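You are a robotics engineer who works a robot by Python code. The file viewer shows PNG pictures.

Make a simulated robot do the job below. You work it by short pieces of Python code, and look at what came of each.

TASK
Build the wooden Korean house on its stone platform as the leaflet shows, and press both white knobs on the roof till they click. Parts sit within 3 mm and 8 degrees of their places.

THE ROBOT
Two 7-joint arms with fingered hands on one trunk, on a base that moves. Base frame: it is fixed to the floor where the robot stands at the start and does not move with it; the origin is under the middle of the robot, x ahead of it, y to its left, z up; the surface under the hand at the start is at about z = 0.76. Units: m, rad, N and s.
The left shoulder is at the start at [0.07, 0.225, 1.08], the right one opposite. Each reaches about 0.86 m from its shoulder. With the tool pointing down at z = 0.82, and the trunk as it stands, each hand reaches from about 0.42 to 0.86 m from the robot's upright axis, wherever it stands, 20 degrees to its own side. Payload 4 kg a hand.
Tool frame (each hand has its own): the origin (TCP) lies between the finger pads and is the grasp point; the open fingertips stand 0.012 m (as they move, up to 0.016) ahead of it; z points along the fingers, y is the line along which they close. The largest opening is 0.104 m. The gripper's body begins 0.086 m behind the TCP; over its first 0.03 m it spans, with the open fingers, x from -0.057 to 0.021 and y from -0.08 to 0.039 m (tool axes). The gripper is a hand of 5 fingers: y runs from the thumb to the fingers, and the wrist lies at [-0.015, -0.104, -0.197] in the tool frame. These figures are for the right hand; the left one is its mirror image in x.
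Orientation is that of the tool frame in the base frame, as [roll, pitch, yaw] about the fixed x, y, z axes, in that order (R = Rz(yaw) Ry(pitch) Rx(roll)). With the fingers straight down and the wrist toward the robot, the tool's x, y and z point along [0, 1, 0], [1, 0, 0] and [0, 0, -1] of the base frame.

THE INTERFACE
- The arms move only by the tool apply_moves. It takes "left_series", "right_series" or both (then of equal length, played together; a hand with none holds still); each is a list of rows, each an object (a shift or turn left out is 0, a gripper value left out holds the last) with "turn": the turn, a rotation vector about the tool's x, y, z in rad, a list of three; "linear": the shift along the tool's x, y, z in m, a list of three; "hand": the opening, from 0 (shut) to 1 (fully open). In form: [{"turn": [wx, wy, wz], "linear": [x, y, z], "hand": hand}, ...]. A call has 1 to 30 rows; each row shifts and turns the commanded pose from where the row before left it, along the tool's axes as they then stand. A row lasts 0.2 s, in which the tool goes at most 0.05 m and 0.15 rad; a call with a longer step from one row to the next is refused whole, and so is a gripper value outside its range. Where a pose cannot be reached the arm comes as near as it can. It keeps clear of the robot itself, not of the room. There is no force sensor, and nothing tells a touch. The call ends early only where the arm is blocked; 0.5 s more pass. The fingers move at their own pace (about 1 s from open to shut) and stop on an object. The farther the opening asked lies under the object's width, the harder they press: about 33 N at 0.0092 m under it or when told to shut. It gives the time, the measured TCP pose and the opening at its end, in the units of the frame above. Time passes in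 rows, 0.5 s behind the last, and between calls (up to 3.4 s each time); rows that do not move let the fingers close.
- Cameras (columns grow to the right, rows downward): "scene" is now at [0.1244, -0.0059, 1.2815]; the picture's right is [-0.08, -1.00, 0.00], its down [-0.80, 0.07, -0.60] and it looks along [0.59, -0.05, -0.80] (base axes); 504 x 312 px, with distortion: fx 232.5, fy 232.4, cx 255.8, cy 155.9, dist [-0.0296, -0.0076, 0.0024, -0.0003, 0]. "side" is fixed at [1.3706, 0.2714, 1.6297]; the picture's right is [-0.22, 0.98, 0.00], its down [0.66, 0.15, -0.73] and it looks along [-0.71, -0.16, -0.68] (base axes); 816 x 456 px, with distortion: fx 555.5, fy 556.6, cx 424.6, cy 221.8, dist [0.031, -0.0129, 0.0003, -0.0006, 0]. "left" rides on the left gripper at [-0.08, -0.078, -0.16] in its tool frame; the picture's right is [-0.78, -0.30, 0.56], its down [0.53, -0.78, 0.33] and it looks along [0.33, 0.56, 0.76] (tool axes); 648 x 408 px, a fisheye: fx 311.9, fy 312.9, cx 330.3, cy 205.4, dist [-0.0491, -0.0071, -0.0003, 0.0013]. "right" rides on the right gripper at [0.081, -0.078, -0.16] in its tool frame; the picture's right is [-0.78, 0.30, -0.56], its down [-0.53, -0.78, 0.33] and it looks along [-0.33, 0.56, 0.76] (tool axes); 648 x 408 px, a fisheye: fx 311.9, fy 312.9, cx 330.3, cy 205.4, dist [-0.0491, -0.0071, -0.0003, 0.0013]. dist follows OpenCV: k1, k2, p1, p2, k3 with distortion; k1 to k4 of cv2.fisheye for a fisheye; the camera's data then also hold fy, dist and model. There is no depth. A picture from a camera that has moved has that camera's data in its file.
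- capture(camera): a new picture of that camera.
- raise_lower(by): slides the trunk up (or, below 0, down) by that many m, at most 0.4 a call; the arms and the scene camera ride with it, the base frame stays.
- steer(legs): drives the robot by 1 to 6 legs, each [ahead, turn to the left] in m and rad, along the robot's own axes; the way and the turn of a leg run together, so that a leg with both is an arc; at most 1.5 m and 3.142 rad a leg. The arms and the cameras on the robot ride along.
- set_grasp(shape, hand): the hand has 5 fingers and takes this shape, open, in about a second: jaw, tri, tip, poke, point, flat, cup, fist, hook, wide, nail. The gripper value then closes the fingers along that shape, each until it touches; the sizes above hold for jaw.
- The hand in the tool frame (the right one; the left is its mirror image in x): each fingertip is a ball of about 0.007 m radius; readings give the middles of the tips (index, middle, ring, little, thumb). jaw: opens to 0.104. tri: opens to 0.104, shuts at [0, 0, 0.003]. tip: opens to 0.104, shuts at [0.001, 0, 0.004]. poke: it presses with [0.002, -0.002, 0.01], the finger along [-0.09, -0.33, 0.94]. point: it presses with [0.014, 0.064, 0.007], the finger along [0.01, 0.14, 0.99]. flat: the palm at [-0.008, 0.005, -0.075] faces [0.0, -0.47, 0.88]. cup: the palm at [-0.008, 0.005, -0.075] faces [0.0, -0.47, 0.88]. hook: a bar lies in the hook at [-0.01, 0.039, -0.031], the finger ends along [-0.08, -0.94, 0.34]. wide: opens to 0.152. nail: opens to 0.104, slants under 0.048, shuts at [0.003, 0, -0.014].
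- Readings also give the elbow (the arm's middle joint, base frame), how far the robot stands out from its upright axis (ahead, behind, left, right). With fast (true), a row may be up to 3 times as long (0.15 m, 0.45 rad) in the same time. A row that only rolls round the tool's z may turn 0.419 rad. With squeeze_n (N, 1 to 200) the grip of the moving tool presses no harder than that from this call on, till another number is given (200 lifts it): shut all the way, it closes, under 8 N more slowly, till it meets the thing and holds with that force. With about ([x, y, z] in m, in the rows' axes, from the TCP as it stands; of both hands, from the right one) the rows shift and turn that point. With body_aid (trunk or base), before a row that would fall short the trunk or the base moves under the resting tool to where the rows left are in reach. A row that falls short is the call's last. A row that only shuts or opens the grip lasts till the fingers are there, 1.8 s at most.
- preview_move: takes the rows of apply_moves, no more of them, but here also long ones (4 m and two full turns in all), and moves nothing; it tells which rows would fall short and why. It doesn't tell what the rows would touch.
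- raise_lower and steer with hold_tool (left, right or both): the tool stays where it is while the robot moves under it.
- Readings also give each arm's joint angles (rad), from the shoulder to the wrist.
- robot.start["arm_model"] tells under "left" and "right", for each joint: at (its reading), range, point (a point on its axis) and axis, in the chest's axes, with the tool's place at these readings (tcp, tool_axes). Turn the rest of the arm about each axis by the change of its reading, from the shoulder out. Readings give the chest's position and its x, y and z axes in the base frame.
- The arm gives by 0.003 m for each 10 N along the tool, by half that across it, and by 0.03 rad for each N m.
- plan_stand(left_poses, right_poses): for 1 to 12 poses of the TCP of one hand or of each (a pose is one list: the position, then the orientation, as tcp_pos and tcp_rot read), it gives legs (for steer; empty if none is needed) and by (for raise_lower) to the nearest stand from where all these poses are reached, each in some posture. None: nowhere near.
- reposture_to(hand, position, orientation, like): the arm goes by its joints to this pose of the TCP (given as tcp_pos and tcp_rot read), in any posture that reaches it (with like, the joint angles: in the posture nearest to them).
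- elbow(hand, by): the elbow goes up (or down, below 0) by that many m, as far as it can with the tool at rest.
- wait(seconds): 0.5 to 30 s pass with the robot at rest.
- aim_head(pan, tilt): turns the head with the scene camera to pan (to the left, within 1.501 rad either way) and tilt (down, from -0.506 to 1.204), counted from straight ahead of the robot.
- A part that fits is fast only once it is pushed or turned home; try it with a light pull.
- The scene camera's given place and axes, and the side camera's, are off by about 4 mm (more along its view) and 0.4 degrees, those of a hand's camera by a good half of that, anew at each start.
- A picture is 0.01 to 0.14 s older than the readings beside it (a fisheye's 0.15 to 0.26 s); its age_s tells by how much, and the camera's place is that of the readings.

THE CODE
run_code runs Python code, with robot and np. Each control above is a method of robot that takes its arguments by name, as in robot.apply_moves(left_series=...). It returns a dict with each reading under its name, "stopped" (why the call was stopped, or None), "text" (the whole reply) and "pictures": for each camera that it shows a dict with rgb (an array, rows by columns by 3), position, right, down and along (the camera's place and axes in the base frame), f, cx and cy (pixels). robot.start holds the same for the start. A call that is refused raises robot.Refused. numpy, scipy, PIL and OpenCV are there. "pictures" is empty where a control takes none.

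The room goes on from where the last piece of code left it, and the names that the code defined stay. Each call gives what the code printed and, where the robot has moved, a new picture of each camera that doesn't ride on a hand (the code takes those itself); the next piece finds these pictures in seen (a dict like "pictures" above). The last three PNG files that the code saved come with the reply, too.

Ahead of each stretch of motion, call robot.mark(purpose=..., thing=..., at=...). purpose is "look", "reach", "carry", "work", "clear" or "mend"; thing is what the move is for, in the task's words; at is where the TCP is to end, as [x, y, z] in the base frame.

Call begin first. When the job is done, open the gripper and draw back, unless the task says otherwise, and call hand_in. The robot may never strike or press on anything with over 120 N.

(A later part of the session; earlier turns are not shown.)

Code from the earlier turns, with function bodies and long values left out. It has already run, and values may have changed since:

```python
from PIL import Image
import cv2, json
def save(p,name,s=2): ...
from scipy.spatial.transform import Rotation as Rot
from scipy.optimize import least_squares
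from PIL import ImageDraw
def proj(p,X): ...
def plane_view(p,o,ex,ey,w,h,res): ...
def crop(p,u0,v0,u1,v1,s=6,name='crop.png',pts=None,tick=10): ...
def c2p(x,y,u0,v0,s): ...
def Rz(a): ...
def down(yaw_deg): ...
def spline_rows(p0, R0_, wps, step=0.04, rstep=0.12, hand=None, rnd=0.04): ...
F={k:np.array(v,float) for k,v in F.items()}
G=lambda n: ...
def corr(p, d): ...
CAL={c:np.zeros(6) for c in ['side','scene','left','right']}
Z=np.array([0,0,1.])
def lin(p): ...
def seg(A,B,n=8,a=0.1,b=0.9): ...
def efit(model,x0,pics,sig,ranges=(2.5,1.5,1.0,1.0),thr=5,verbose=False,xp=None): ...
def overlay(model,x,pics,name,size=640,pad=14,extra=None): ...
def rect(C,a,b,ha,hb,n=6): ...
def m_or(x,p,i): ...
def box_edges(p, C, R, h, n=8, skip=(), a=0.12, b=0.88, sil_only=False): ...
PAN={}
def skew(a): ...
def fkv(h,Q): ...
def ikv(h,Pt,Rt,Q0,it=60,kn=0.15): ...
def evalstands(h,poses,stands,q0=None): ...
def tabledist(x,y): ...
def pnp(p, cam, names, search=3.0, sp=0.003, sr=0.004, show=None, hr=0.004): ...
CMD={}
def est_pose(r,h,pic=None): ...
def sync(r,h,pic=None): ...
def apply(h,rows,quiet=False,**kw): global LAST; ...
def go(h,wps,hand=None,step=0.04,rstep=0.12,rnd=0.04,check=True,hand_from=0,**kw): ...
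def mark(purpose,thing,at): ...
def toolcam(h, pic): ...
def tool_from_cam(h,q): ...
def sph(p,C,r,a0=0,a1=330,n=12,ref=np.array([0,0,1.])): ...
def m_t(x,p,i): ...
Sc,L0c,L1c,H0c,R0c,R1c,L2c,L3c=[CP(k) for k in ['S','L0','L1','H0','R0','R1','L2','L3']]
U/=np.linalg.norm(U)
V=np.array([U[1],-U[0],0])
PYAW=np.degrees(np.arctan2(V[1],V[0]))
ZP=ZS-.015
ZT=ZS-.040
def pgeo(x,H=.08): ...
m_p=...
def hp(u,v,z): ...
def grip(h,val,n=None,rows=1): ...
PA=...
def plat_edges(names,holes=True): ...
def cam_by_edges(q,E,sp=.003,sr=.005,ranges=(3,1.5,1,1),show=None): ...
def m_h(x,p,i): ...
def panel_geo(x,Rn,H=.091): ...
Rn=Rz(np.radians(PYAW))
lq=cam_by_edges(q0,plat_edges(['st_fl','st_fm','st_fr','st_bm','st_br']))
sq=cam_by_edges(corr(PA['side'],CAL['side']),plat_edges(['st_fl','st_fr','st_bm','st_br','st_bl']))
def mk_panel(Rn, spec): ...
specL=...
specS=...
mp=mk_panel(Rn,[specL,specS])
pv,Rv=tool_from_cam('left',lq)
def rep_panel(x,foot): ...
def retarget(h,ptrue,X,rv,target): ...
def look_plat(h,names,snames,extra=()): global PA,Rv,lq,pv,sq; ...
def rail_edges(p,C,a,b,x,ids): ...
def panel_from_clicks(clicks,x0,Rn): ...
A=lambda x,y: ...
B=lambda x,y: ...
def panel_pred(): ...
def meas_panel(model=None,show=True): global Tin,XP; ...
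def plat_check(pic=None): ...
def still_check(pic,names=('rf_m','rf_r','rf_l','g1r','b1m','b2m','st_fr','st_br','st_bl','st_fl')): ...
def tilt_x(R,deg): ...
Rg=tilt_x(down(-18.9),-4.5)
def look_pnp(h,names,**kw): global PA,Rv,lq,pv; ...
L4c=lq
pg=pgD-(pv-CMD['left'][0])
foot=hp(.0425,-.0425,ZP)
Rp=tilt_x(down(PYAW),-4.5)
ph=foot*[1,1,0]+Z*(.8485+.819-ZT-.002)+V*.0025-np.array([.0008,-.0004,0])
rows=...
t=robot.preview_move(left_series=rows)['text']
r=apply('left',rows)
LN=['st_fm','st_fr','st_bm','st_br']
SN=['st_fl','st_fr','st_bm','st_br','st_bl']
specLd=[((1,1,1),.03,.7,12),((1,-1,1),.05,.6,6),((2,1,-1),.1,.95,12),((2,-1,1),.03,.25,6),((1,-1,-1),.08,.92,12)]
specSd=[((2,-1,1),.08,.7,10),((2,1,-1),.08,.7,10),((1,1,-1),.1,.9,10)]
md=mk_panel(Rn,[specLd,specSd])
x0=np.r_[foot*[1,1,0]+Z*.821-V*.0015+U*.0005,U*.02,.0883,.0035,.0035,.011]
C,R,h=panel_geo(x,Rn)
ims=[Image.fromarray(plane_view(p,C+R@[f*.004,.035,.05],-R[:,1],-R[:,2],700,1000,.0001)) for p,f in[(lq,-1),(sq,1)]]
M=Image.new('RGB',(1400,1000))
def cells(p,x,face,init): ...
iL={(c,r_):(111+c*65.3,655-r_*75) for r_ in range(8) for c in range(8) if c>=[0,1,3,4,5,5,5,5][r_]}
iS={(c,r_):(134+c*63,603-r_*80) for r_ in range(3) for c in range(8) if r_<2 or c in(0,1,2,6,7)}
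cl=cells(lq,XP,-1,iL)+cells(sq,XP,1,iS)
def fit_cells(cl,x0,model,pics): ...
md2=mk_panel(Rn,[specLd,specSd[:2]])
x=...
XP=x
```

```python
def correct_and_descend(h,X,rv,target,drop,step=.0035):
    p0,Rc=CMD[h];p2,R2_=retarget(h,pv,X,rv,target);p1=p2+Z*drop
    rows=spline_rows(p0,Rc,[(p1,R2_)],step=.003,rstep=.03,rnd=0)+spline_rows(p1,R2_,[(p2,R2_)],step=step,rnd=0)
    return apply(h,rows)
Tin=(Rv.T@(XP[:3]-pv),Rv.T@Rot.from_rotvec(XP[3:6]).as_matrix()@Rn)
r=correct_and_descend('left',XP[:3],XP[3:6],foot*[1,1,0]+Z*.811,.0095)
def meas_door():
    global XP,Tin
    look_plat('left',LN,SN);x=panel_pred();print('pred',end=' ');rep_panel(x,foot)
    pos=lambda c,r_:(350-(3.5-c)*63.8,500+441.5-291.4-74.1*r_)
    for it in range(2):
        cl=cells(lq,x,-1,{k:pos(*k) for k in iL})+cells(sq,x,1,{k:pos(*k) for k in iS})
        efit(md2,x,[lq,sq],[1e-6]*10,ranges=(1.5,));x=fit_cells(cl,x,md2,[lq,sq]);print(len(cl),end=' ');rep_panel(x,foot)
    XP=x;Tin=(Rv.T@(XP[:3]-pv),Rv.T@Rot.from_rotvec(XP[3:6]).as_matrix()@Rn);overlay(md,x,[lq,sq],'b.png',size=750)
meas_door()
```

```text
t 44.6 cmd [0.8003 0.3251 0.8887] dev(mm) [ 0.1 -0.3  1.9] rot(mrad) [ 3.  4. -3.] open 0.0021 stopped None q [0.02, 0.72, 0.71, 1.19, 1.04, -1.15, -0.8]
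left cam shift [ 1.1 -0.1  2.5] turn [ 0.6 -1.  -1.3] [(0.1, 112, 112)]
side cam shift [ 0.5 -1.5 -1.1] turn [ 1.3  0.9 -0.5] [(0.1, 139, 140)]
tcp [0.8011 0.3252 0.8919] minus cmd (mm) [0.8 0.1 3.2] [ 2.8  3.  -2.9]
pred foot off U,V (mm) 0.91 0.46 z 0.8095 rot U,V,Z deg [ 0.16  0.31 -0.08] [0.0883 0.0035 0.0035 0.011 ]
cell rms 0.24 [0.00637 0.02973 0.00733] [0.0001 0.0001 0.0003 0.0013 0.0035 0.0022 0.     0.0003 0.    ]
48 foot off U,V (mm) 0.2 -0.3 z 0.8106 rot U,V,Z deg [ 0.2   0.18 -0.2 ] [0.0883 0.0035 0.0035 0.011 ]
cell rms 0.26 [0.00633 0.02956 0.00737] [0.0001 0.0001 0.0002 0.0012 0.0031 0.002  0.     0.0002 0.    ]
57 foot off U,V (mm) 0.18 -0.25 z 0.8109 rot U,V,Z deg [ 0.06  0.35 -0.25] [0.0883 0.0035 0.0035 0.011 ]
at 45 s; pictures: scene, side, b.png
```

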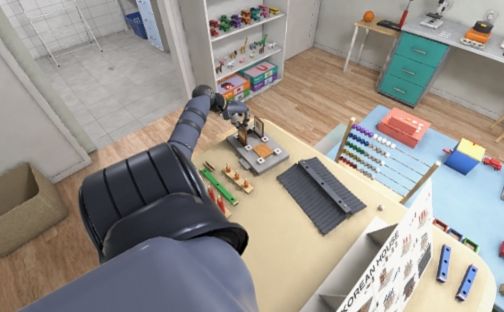

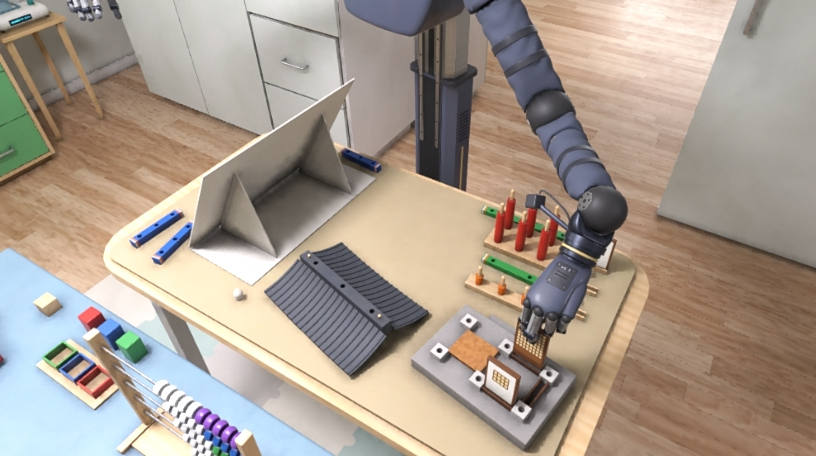

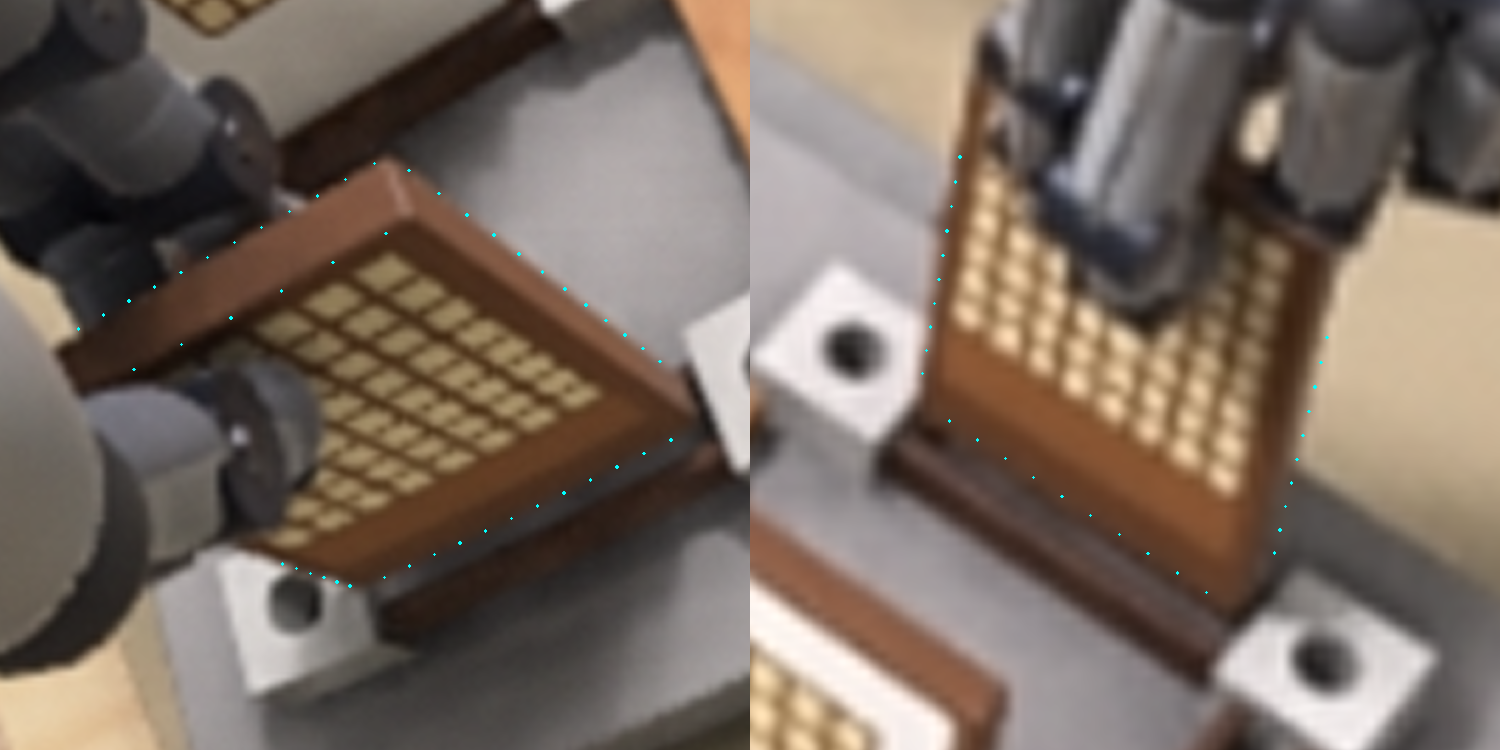

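```python
p0,Rc=CMD['left']
r=apply('left',spline_rows(p0,Rc,[(p0-Z*.0175+V*.0002,Rc)],step=.003,rnd=0))
md2=mk_panel(Rn,[specLd[:4],specSd[:2]])
meas_door()
```

```text
t 46.0 cmd [0.8005 0.325  0.8712] dev(mm) [0.6 0.1 5.1] rot(mrad) [ 2.  3. -1.] open 0.0021 stopped None q [0.03, 0.71, 0.7, 1.15, 1.04, -1.12, -0.83]
left cam shift [-0.3 -0.3  0.3] turn [ 3.5  0.2 -1.2] [(0.1, 111, 112)]
side cam shift [ 0.7 -1.6 -1.3] turn [ 1.6  1.3 -0.4] [(0.1, 139, 140)]
tcp [0.8003 0.3242 0.8767] minus cmd (mm) [-0.2 -0.8  5.4] [ 4.6  2.3 -2.4]
pred foot off U,V (mm) -0.89 -0.47 z 0.7957 rot U,V,Z deg [ 0.07  0.46 -0.22] [0.0883 0.0035 0.0035 0.011 ]
cell rms 0.14 [0.00637 0.02974 0.00733] [0.0002 0.0001 0.0003 0.0013 0.0047 0.0021 0.     0.0004 0.0001]
57 foot off U,V (mm) -0.7 -0.51 z 0.7951 rot U,V,Z deg [ 0.33  0.32 -0.05] [0.0883 0.0035 0.0035 0.011 ]
cell rms 0.14 [0.00637 0.02974 0.00733] [0.0002 0.0001 0.0003 0.0013 0.0047 0.0022 0.     0.0004 0.0001]
57 foot off U,V (mm) -0.7 -0.51 z 0.7951 rot U,V,Z deg [ 0.34  0.31 -0.04] [0.0883 0.0035 0.0035 0.011 ]
at 46 s; pictures: scene, side, b.png
```

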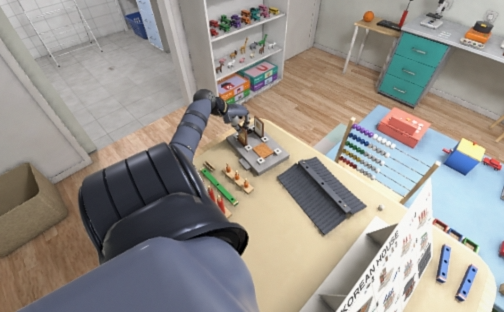

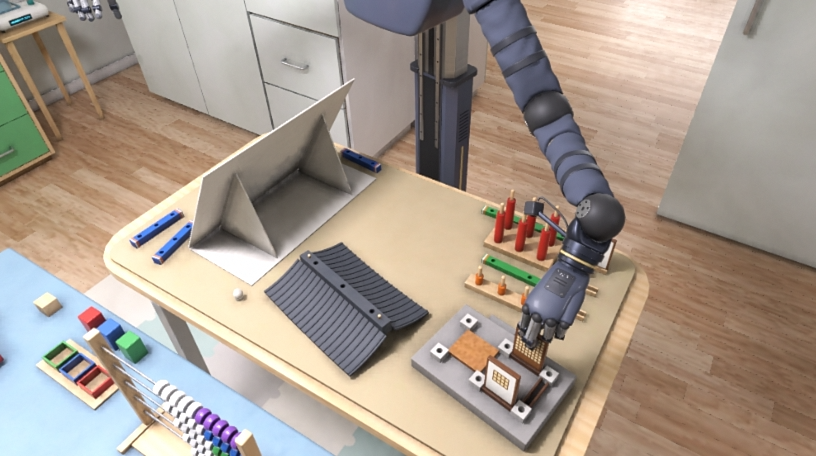

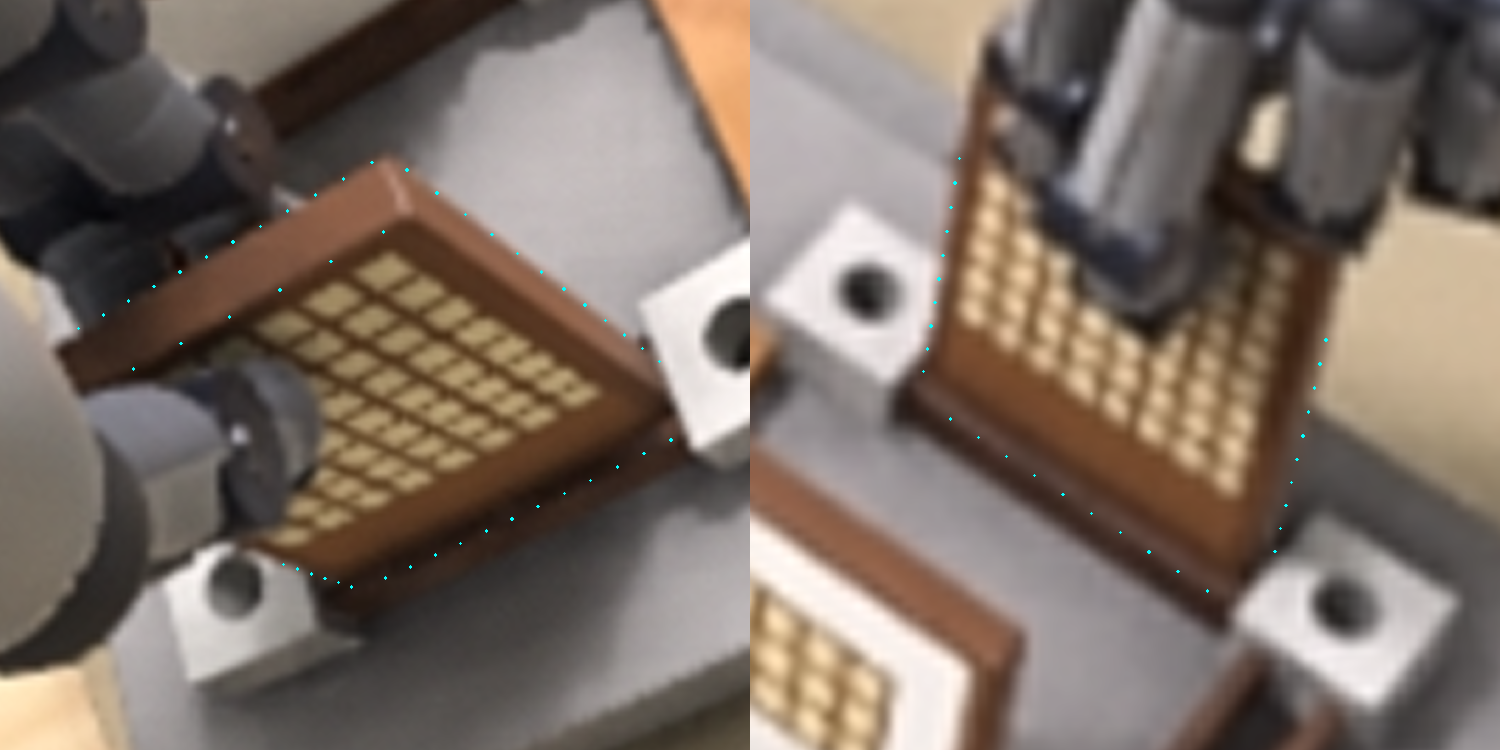

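```python
pics=[Sc,L0c,L4c,H0c,L1c]
x0=np.r_[.515,.4432,.8582,np.radians(-18.9),0,.004,.029]
IDS=[[e for e in box_edges(p,*pgeo(x0),sil_only=True) if e[0]==2 or (e[2]==1)] for p in pics]
x=efit(m_p,x0,pics,[.003,.003,.001,.02,.02,.0002,.0002],ranges=(2,1,1));PAN['wB']=x;print(x.round(4),np.degrees(x[3:5]).round(1),efit.rms)
def release(h,val=0.25,up=0.001):
    p0,Rc=CMD[h];v=Rc.T@(Z*up)
    return apply(h,[{'linear':[float(a) for a in v],'hand':val},{'hand':val}])
mark('clear','door panel',CMD['left'][0]+Z*.04)
r=release('left')
Rg=tilt_x(down(-18.9),-5.5)
pgB=np.array([x[0],x[1],.8485])+Rg[:,1]*.002
mark('reach','window wall panel',pgB)
p0,Rc=CMD['left']
r=go('left',[(p0+Z*.045,Rc),(pgB+Z*.065,Rg),(pgB+Z*.03,Rg)],step=.04,rnd=.02)
look_pnp('left',G('g1')+['g2l','g2m','st_fl','st_fr'])
save(PA['left'],'a.png');L5c=lq
```

```text
[ 0.5147  0.4426  0.8581 -0.327   0.0101  0.004   0.0292] [-18.7   0.6] [(0.07, 27, 27), (0.26, 27, 27), (0.16, 25, 27), (0.17, 27, 27), (0.2, 27, 27)]
t 46.9 cmd [0.8005 0.325  0.8722] dev(mm) [0.7 0.  2.7] rot(mrad) [ 3.  5. -5.] open 0.0137 stopped None q [0.03, 0.71, 0.7, 1.15, 1.04, -1.12, -0.83]
t 49.7 cmd [0.5166 0.442  0.8787] dev(mm) [ 1.3 -3.7  1.3] rot(mrad) [1. 2. 0.] open 0.0269 stopped None q [-0.59, 0.26, 1.36, 1.68, 1.26, -1.34, -1.01]
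left n=5/5 rms 0.13 shift(mm) [ 0.8 -0.4 -0.1] turn(mrad) [-0.2  0.1 -1.2] bad []
tcp [0.5183 0.4383 0.8793] minus cmd (mm) [ 1.7 -3.7  0.6] [-0.4  3.6 -1.4]
at 50 s; pictures: scene, side, a.png
```

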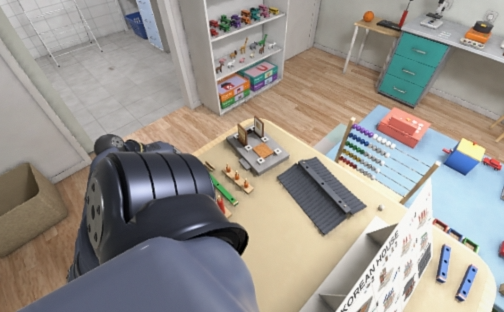

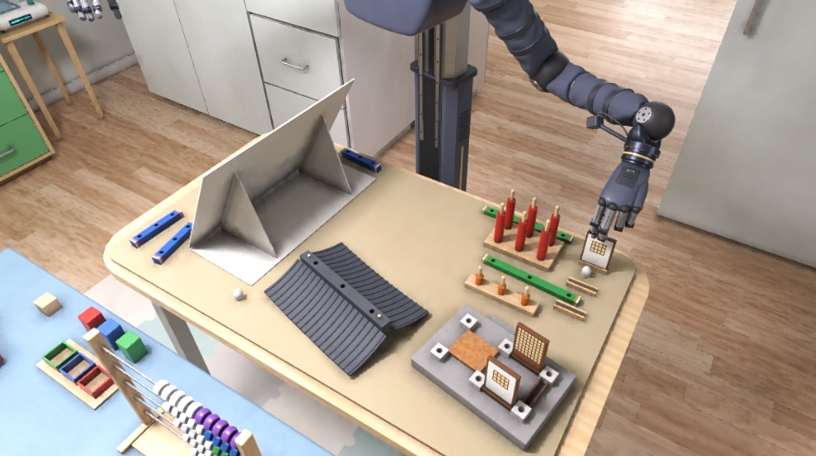

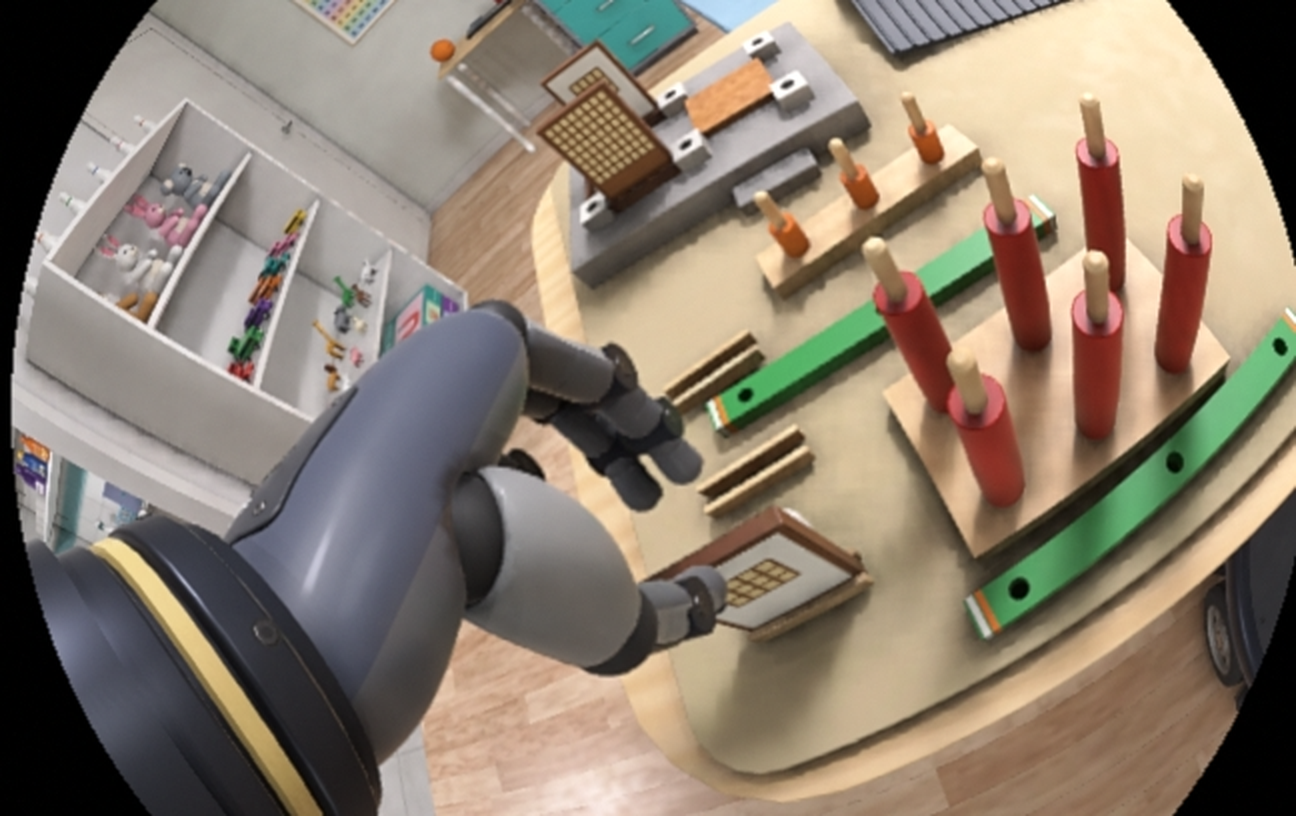

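```python
look_pnp('left',G('g1')+['g2l','g2m','st_fl','st_fr'])
pg=pgB-0.6*(pv-CMD['left'][0])
r=go('left',[(pg,Rg)],step=0.012,check=False)
look_pnp('left',['g1l','g2l','g2m','g2r','st_fl','st_fr']);print('error',((pv-pgB)*1000).round(1))
```

```text
left n=5/5 rms 0.13 shift(mm) [ 0.8 -0.4 -0.1] turn(mrad) [-0.2  0.2 -1.3] bad []
tcp [0.5183 0.4383 0.8793] minus cmd (mm) [ 1.7 -3.7  0.6] [-0.4  3.6 -1.4]
t 50.7 cmd [0.5156 0.4442 0.8483] dev(mm) [-0.1 -1.5  3.5] rot(mrad) [-2.  3. -1.] open 0.0269 stopped None q [-0.57, 0.25, 1.34, 1.6, 1.26, -1.3, -1.09]
left n=5/5 rms 0.19 shift(mm) [-0.6  0.5  1.3] turn(mrad) [ 1.1 -1.1 -0.8] bad []
tcp [0.515  0.4414 0.8529] minus cmd (mm) [-0.7 -2.8  4.6] [-0.8  3.9 -2. ]
error [-1.7 -0.6  4.2]
at 51 s; pictures: scene, side
```

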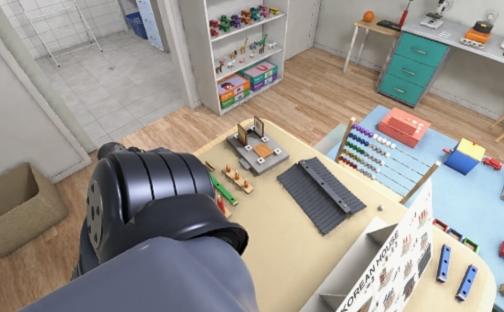

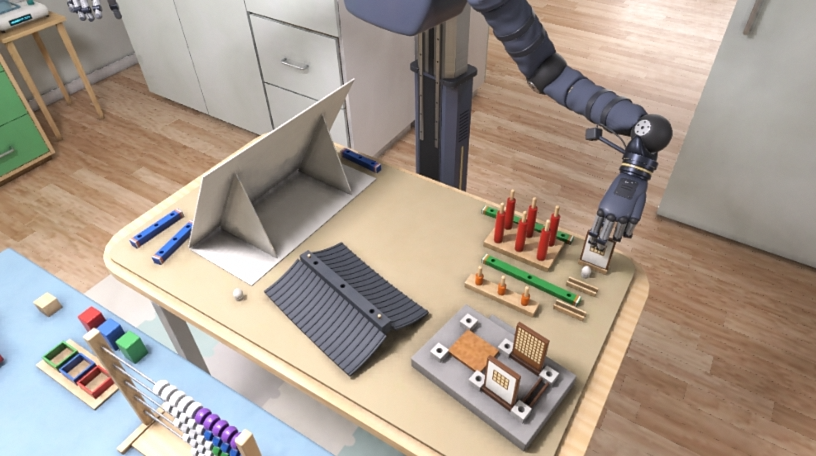

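```python
pg=CMD['left'][0]+np.array([.0012,.0002,-.0025])
r=go('left',[(pg,Rg)],step=0.012,check=False)
r=grip('left',0.0)
tp=np.array(r['left_fingertips']);assert 0.015<tp[:2,1].mean()-tp[4,1]<0.024
foot=hp(.085,0,ZP);Rn=Rz(np.radians(PYAW+90));Rp=tilt_x(down(PYAW+90),-5.5)
ph=foot*[1,1,0]+Z*(pg[2]+.820-ZT)+U*.002
mark('carry','window wall panel',ph-Z*.028)
rows=spline_rows(*CMD['left'],[(pg+Z*.016,Rg)],step=.008,rnd=0)
rows+=spline_rows(pg+Z*.016,Rg,[(pg+Z*.05+Rg[:,1]*.01,Rg),(hp(.07,-.13,ph[2]+.085),tilt_x(down(35),-5.5)),(ph+Z*.085,Rp),(ph+Z*.02,Rp)],step=.035,rnd=.02)+spline_rows(ph+Z*.02,Rp,[(ph,Rp)],step=.005,rnd=0)
print(len(rows));t=robot.preview_move(left_series=rows[:30])['text'];assert 'every row is in reach' in t,t
r=apply('left',rows);print(r['left_fingertips'])
LN=['st_fm','st_fr','st_bm','st_br'];SN=['st_fr','st_br','st_bl']
look_plat('left',LN,SN)
save(PA['left'],'a.png');crop(PA['side'],470,290,590,430,s=8,name='c.png')
mp=mk_panel(Rn,[specL,specS])
x0=np.r_[foot*[1,1,0]+Z*.822,0,0,0,.0883,.0033,.0033,.011]
overlay(mp,x0,[lq,sq],'b.png',size=750)
```

```text
t 51.3 cmd [0.5168 0.4444 0.8458] dev(mm) [-0.6 -1.7  3. ] rot(mrad) [-2.  3. -1.] open 0.0269 stopped None q [-0.56, 0.26, 1.33, 1.59, 1.25, -1.3, -1.09]
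t 52.8 cmd [0.5168 0.4444 0.8458] dev(mm) [-0.8 -1.7  3.1] rot(mrad) [-0.  3.  0.] open 0.0046 stopped None q [-0.56, 0.26, 1.33, 1.59, 1.25, -1.3, -1.09]
  tips [[-0.0076, 0.0086, 0.0038], [0.009, 0.0076, 0.0038], [0.0247, -0.0065, -0.056], [0.0364, -0.008, -0.0636], [-0.0001, -0.0097, 0.0032]]
22
t 58.2 cmd [0.8592 0.3451 0.8989] dev(mm) [-0.3  0.4  4.1] rot(mrad) [0. 1. 4.] open 0.0032 stopped None q [0.49, 0.54, 0.48, 1.06, -0.42, -1.32, 0.98]
[[-0.0091, 0.009, 0.0023], [0.009, 0.0076, 0.0038], [0.0257, -0.0047, -0.0654], [0.0368, -0.0049, -0.071], [-0.0001, -0.0097, 0.0032]]
left cam shift [0.3 2.  2. ] turn [2.3 1.2 1.1] [(0.1, 48, 112)]
side cam shift [ 0.1 -0.7 -1.5] turn [ 0.1  0.9 -0.9] [(0.1, 84, 84)]
tcp [0.8603 0.3466 0.9043] minus cmd (mm) [1.1 1.5 5.4] [1.6 1.3 4.6]
at 58 s; pictures: scene, side, a.png, c.png, b.png
```

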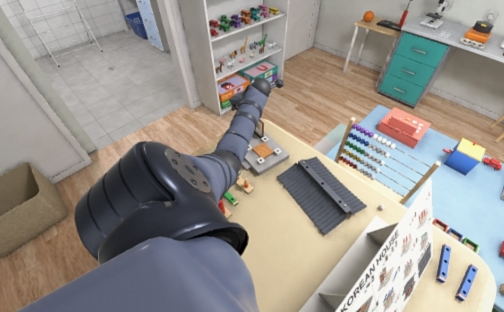

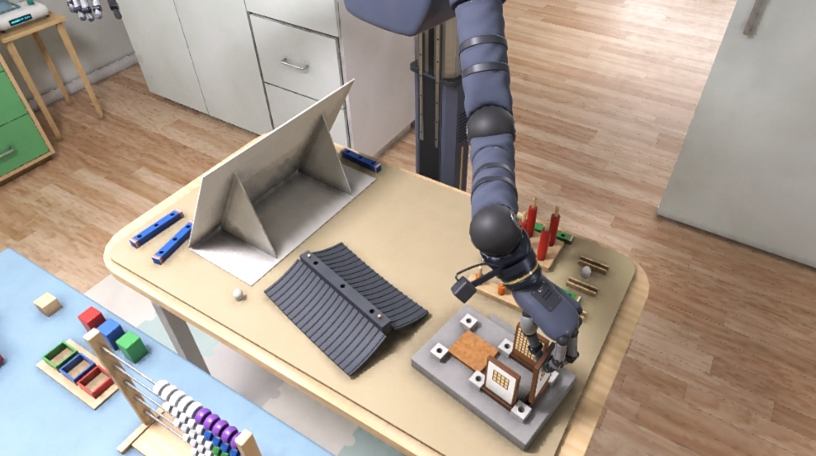

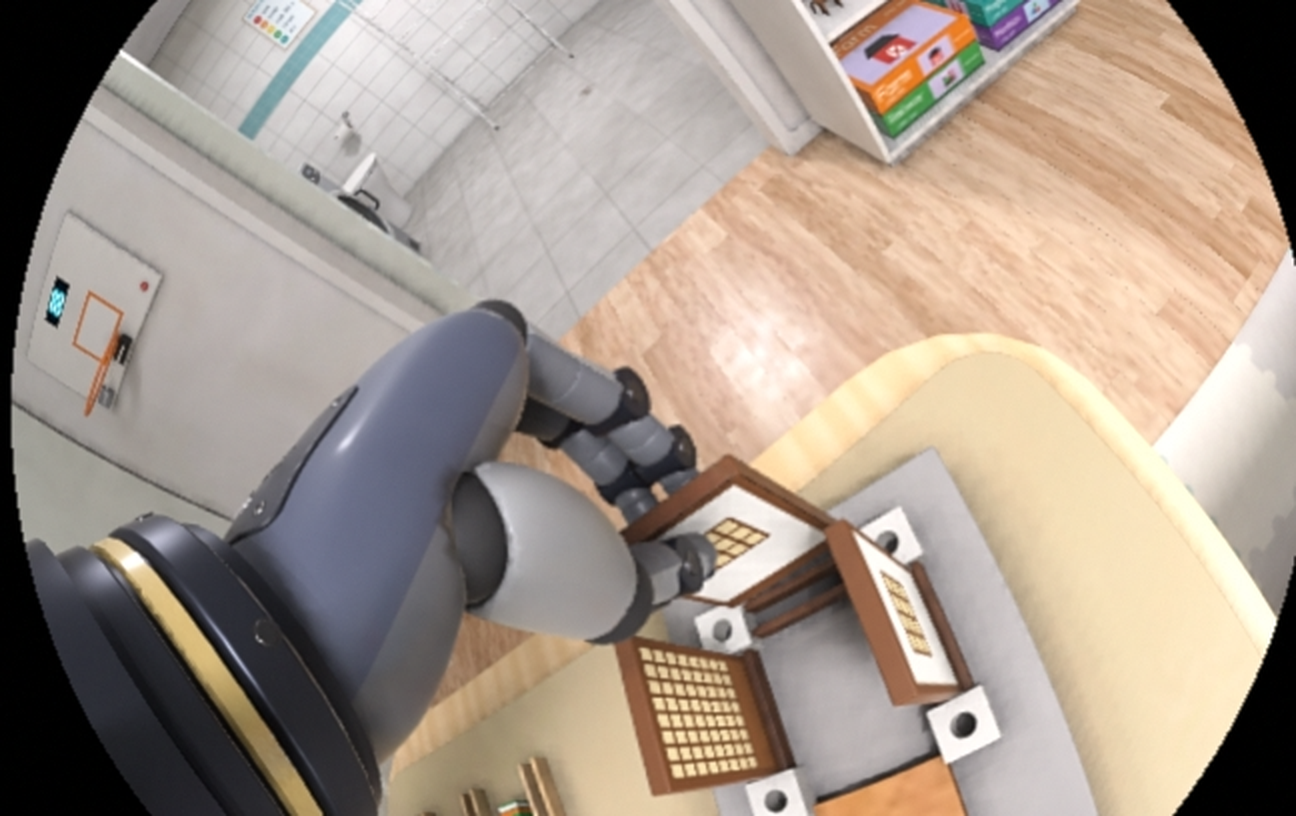

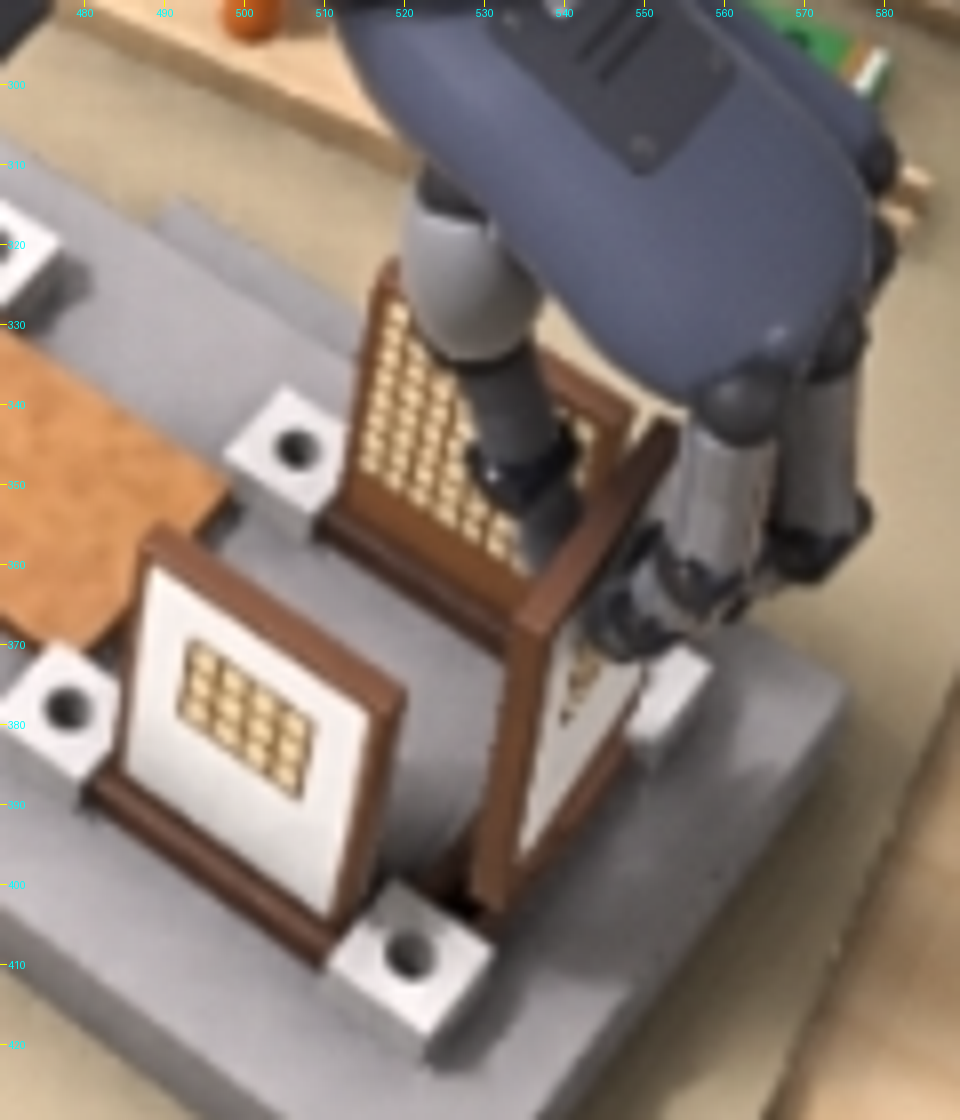

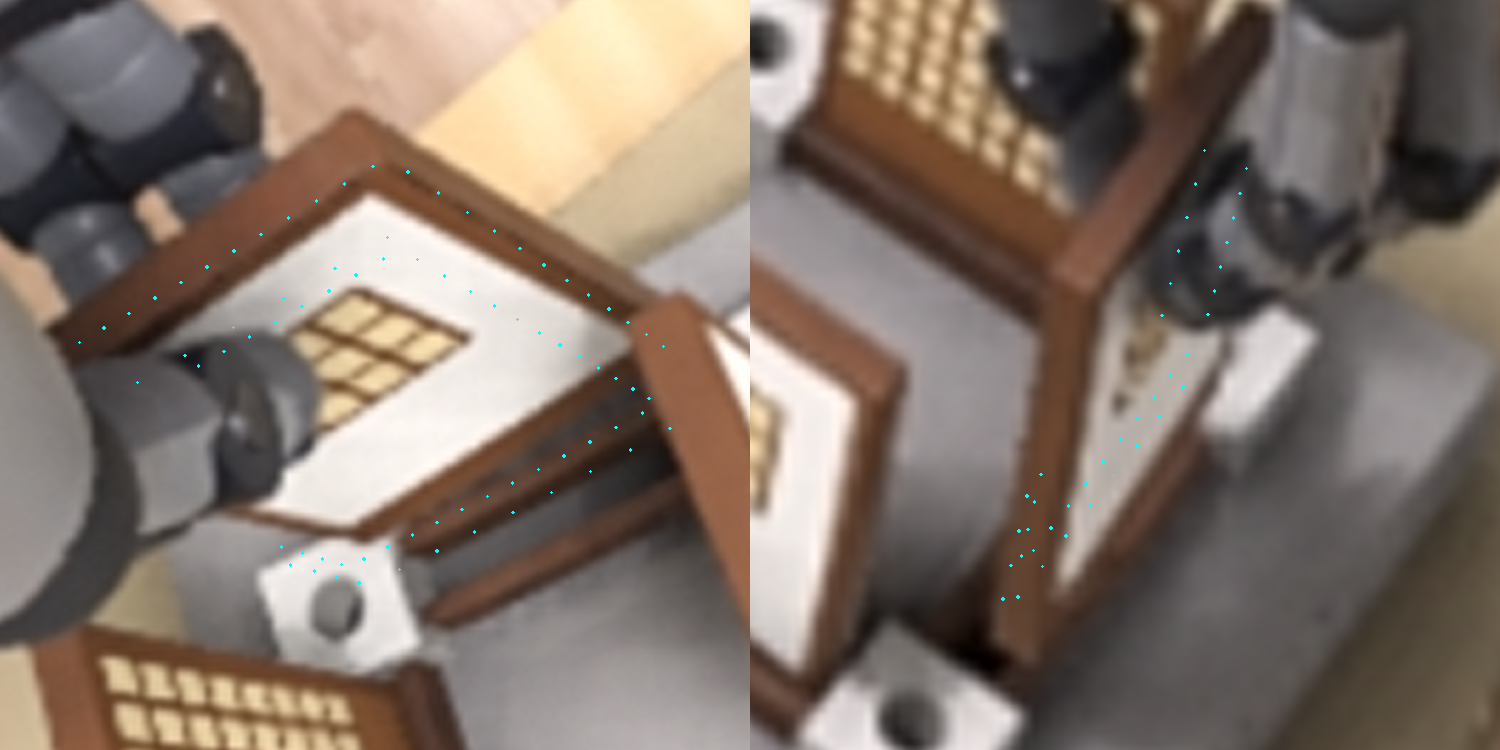

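```python
E=np.r_[plat_edges(['st_fl','st_fm','st_bm']),rect(F['st_bl'],U,V,.012,.012,4)[[0,1,2,3,12,13]],seg(hp(.1198,.02,ZP),hp(.1198,.079,ZP),6),seg(hp(.118,.0798,ZP),hp(-.03,.0798,ZP),12)]
lq=cam_by_edges(corr(PA['left'],CAL['left']),E,show='c.png');print(cam_by_edges.info)
pv,Rv=tool_from_cam('left',lq);print(pv-CMD['left'][0])
crop(lq,300,215,450,335,s=9,name='a.png')
crop(sq,505,335,575,415,s=14,name='b.png',tick=5)
```

```text
cam shift [-0.4  2.5  2.6] turn [-0.1 -1.8  1.3] [(0.11, 97, 108)]
[0.00084142 0.00168931 0.00568193]
at 58 s; pictures: c.png, a.png, b.png
```

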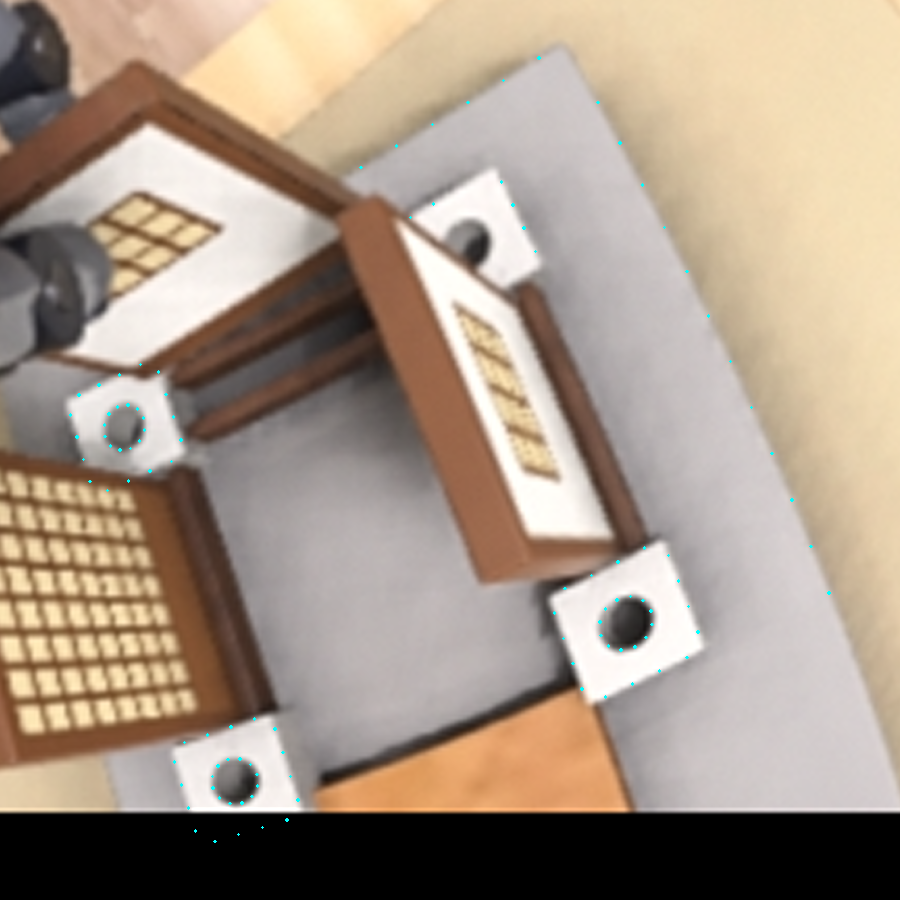

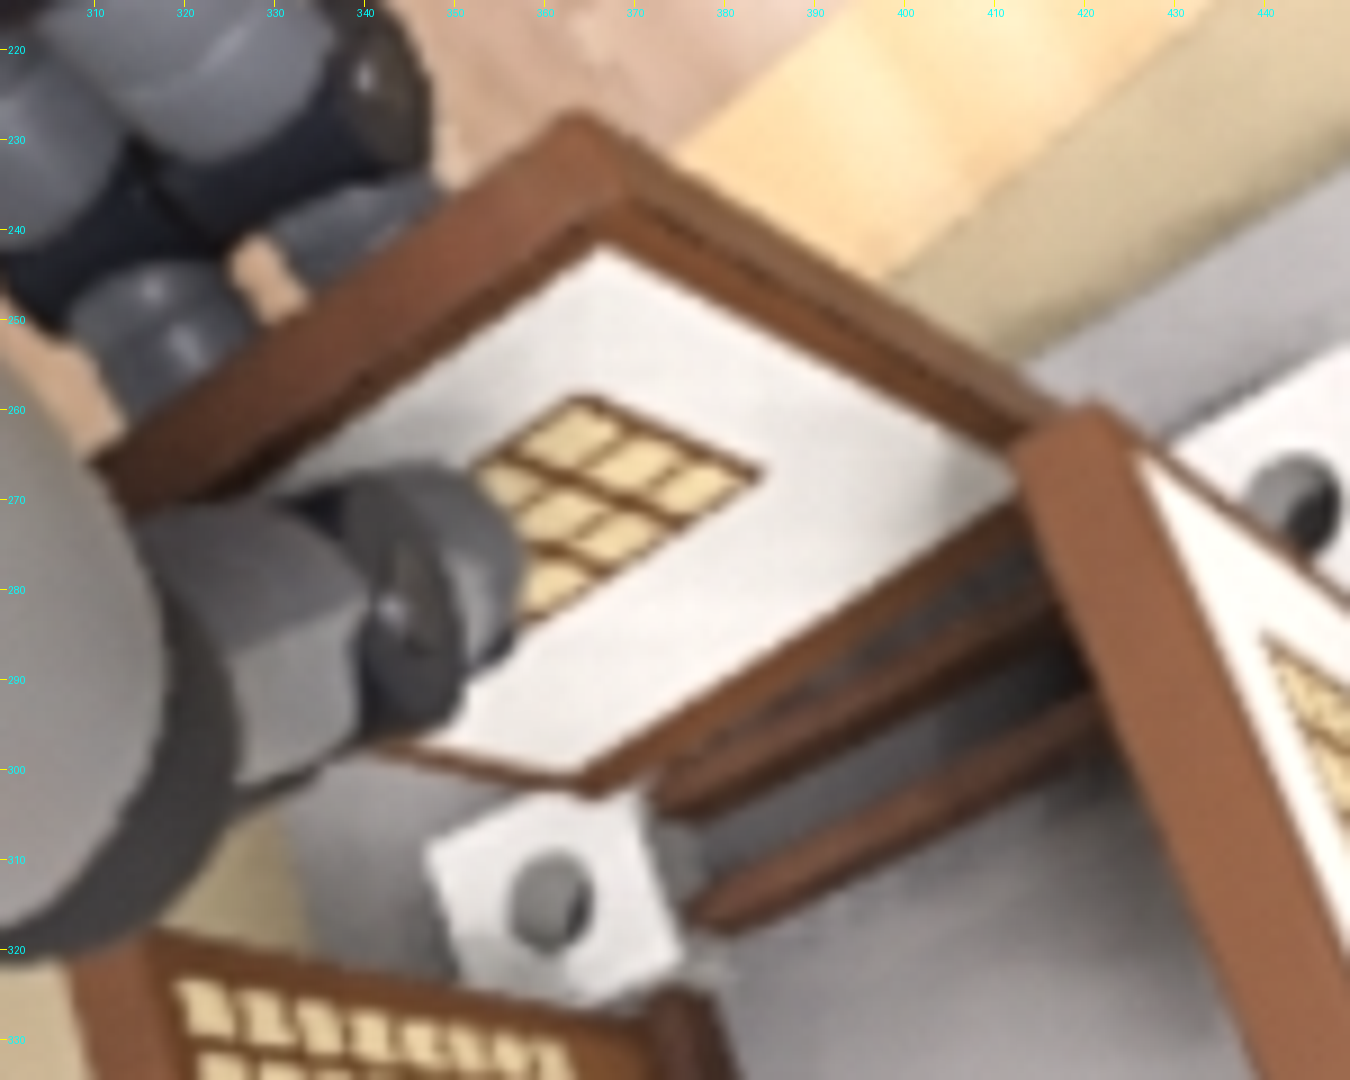

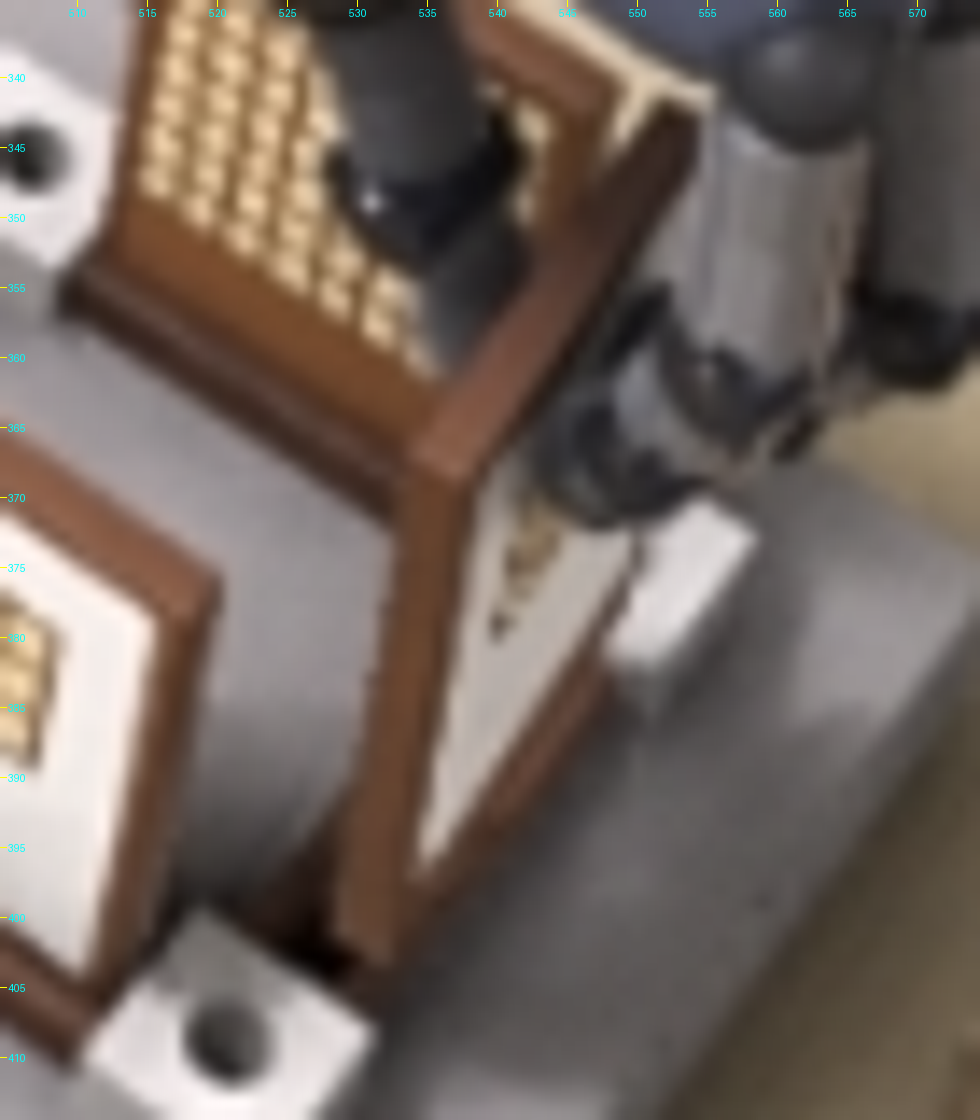

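```python
A=lambda x,y:c2p(x,y,300,215,9);B=lambda x,y:c2p(x,y,505,335,14)
cl=[(lq,A(604,245),-1,-1,1,1),(lq,A(583,775),-1,1,-1,1),(lq,A(578,108),1,-1,1,0),(sq,B(408,455),-1,-1,1,0),(sq,B(470,478),1,-1,1,0),(sq,B(416,882),1,-1,-1,1)]
x0=panel_from_clicks(cl,np.r_[foot+Z*.03,0,0,0,.0883,.0033,.0033,.011],Rn);rep_panel(x0,foot)
specL3=[((1,1,1),.03,.7,12),((2,1,-1),.3,.95,12),((2,-1,1),.03,.25,5),((1,-1,-1),.2,.85,8),(('in',-1,'t'),.04,.5,8),(('in',-1,'-'),.15,.95,12),(('in',-1,'b'),.1,.95,12),(('in',-1,'+'),.03,.25,5)]
specS3=[(('in',1,'b'),.08,.85,8),(('in',1,'-'),.08,.9,10),((2,-1,-1),.3,.8,8),((1,-1,1),.08,.4,4),((0,-1,1),.25,.75,3)]
ms=mk_panel(Rn,[specL3,specS3])
x=efit(ms,x0,[lq,sq],[.003]*3+[.03]*3+[.0005,.0002,.0002,.0005],ranges=(2,1.5,1,1));print(efit.rms,efit.sd.round(4));rep_panel(x,foot);XP=x
Tin=(Rv.T@(XP[:3]-pv),Rv.T@Rot.from_rotvec(XP[3:6]).as_matrix()@Rn)
overlay(ms,x,[lq,sq],'b.png',size=750)
```

```text
click res [ 0.9  0.4 -0.  -0.1 -0.  -0.3  0.6 -1.2  1.1 -0.1 -0.1 -0.2]
foot off U,V (mm) 6.39 4.17 z 0.8257 rot U,V,Z deg [-2.51  2.44  4.  ] [0.0883 0.0033 0.0033 0.011 ]
[(0.1, 74, 74), (0.2, 33, 33)] [0.0001 0.0002 0.0004 0.003  0.0019 0.0028 0.0004 0.0001 0.0001 0.0003]
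foot off U,V (mm) 6.42 2.9 z 0.8264 rot U,V,Z deg [-1.67  2.5   3.33] [0.0885 0.0033 0.003  0.0109]
at 58 s; pictures: b.png
```

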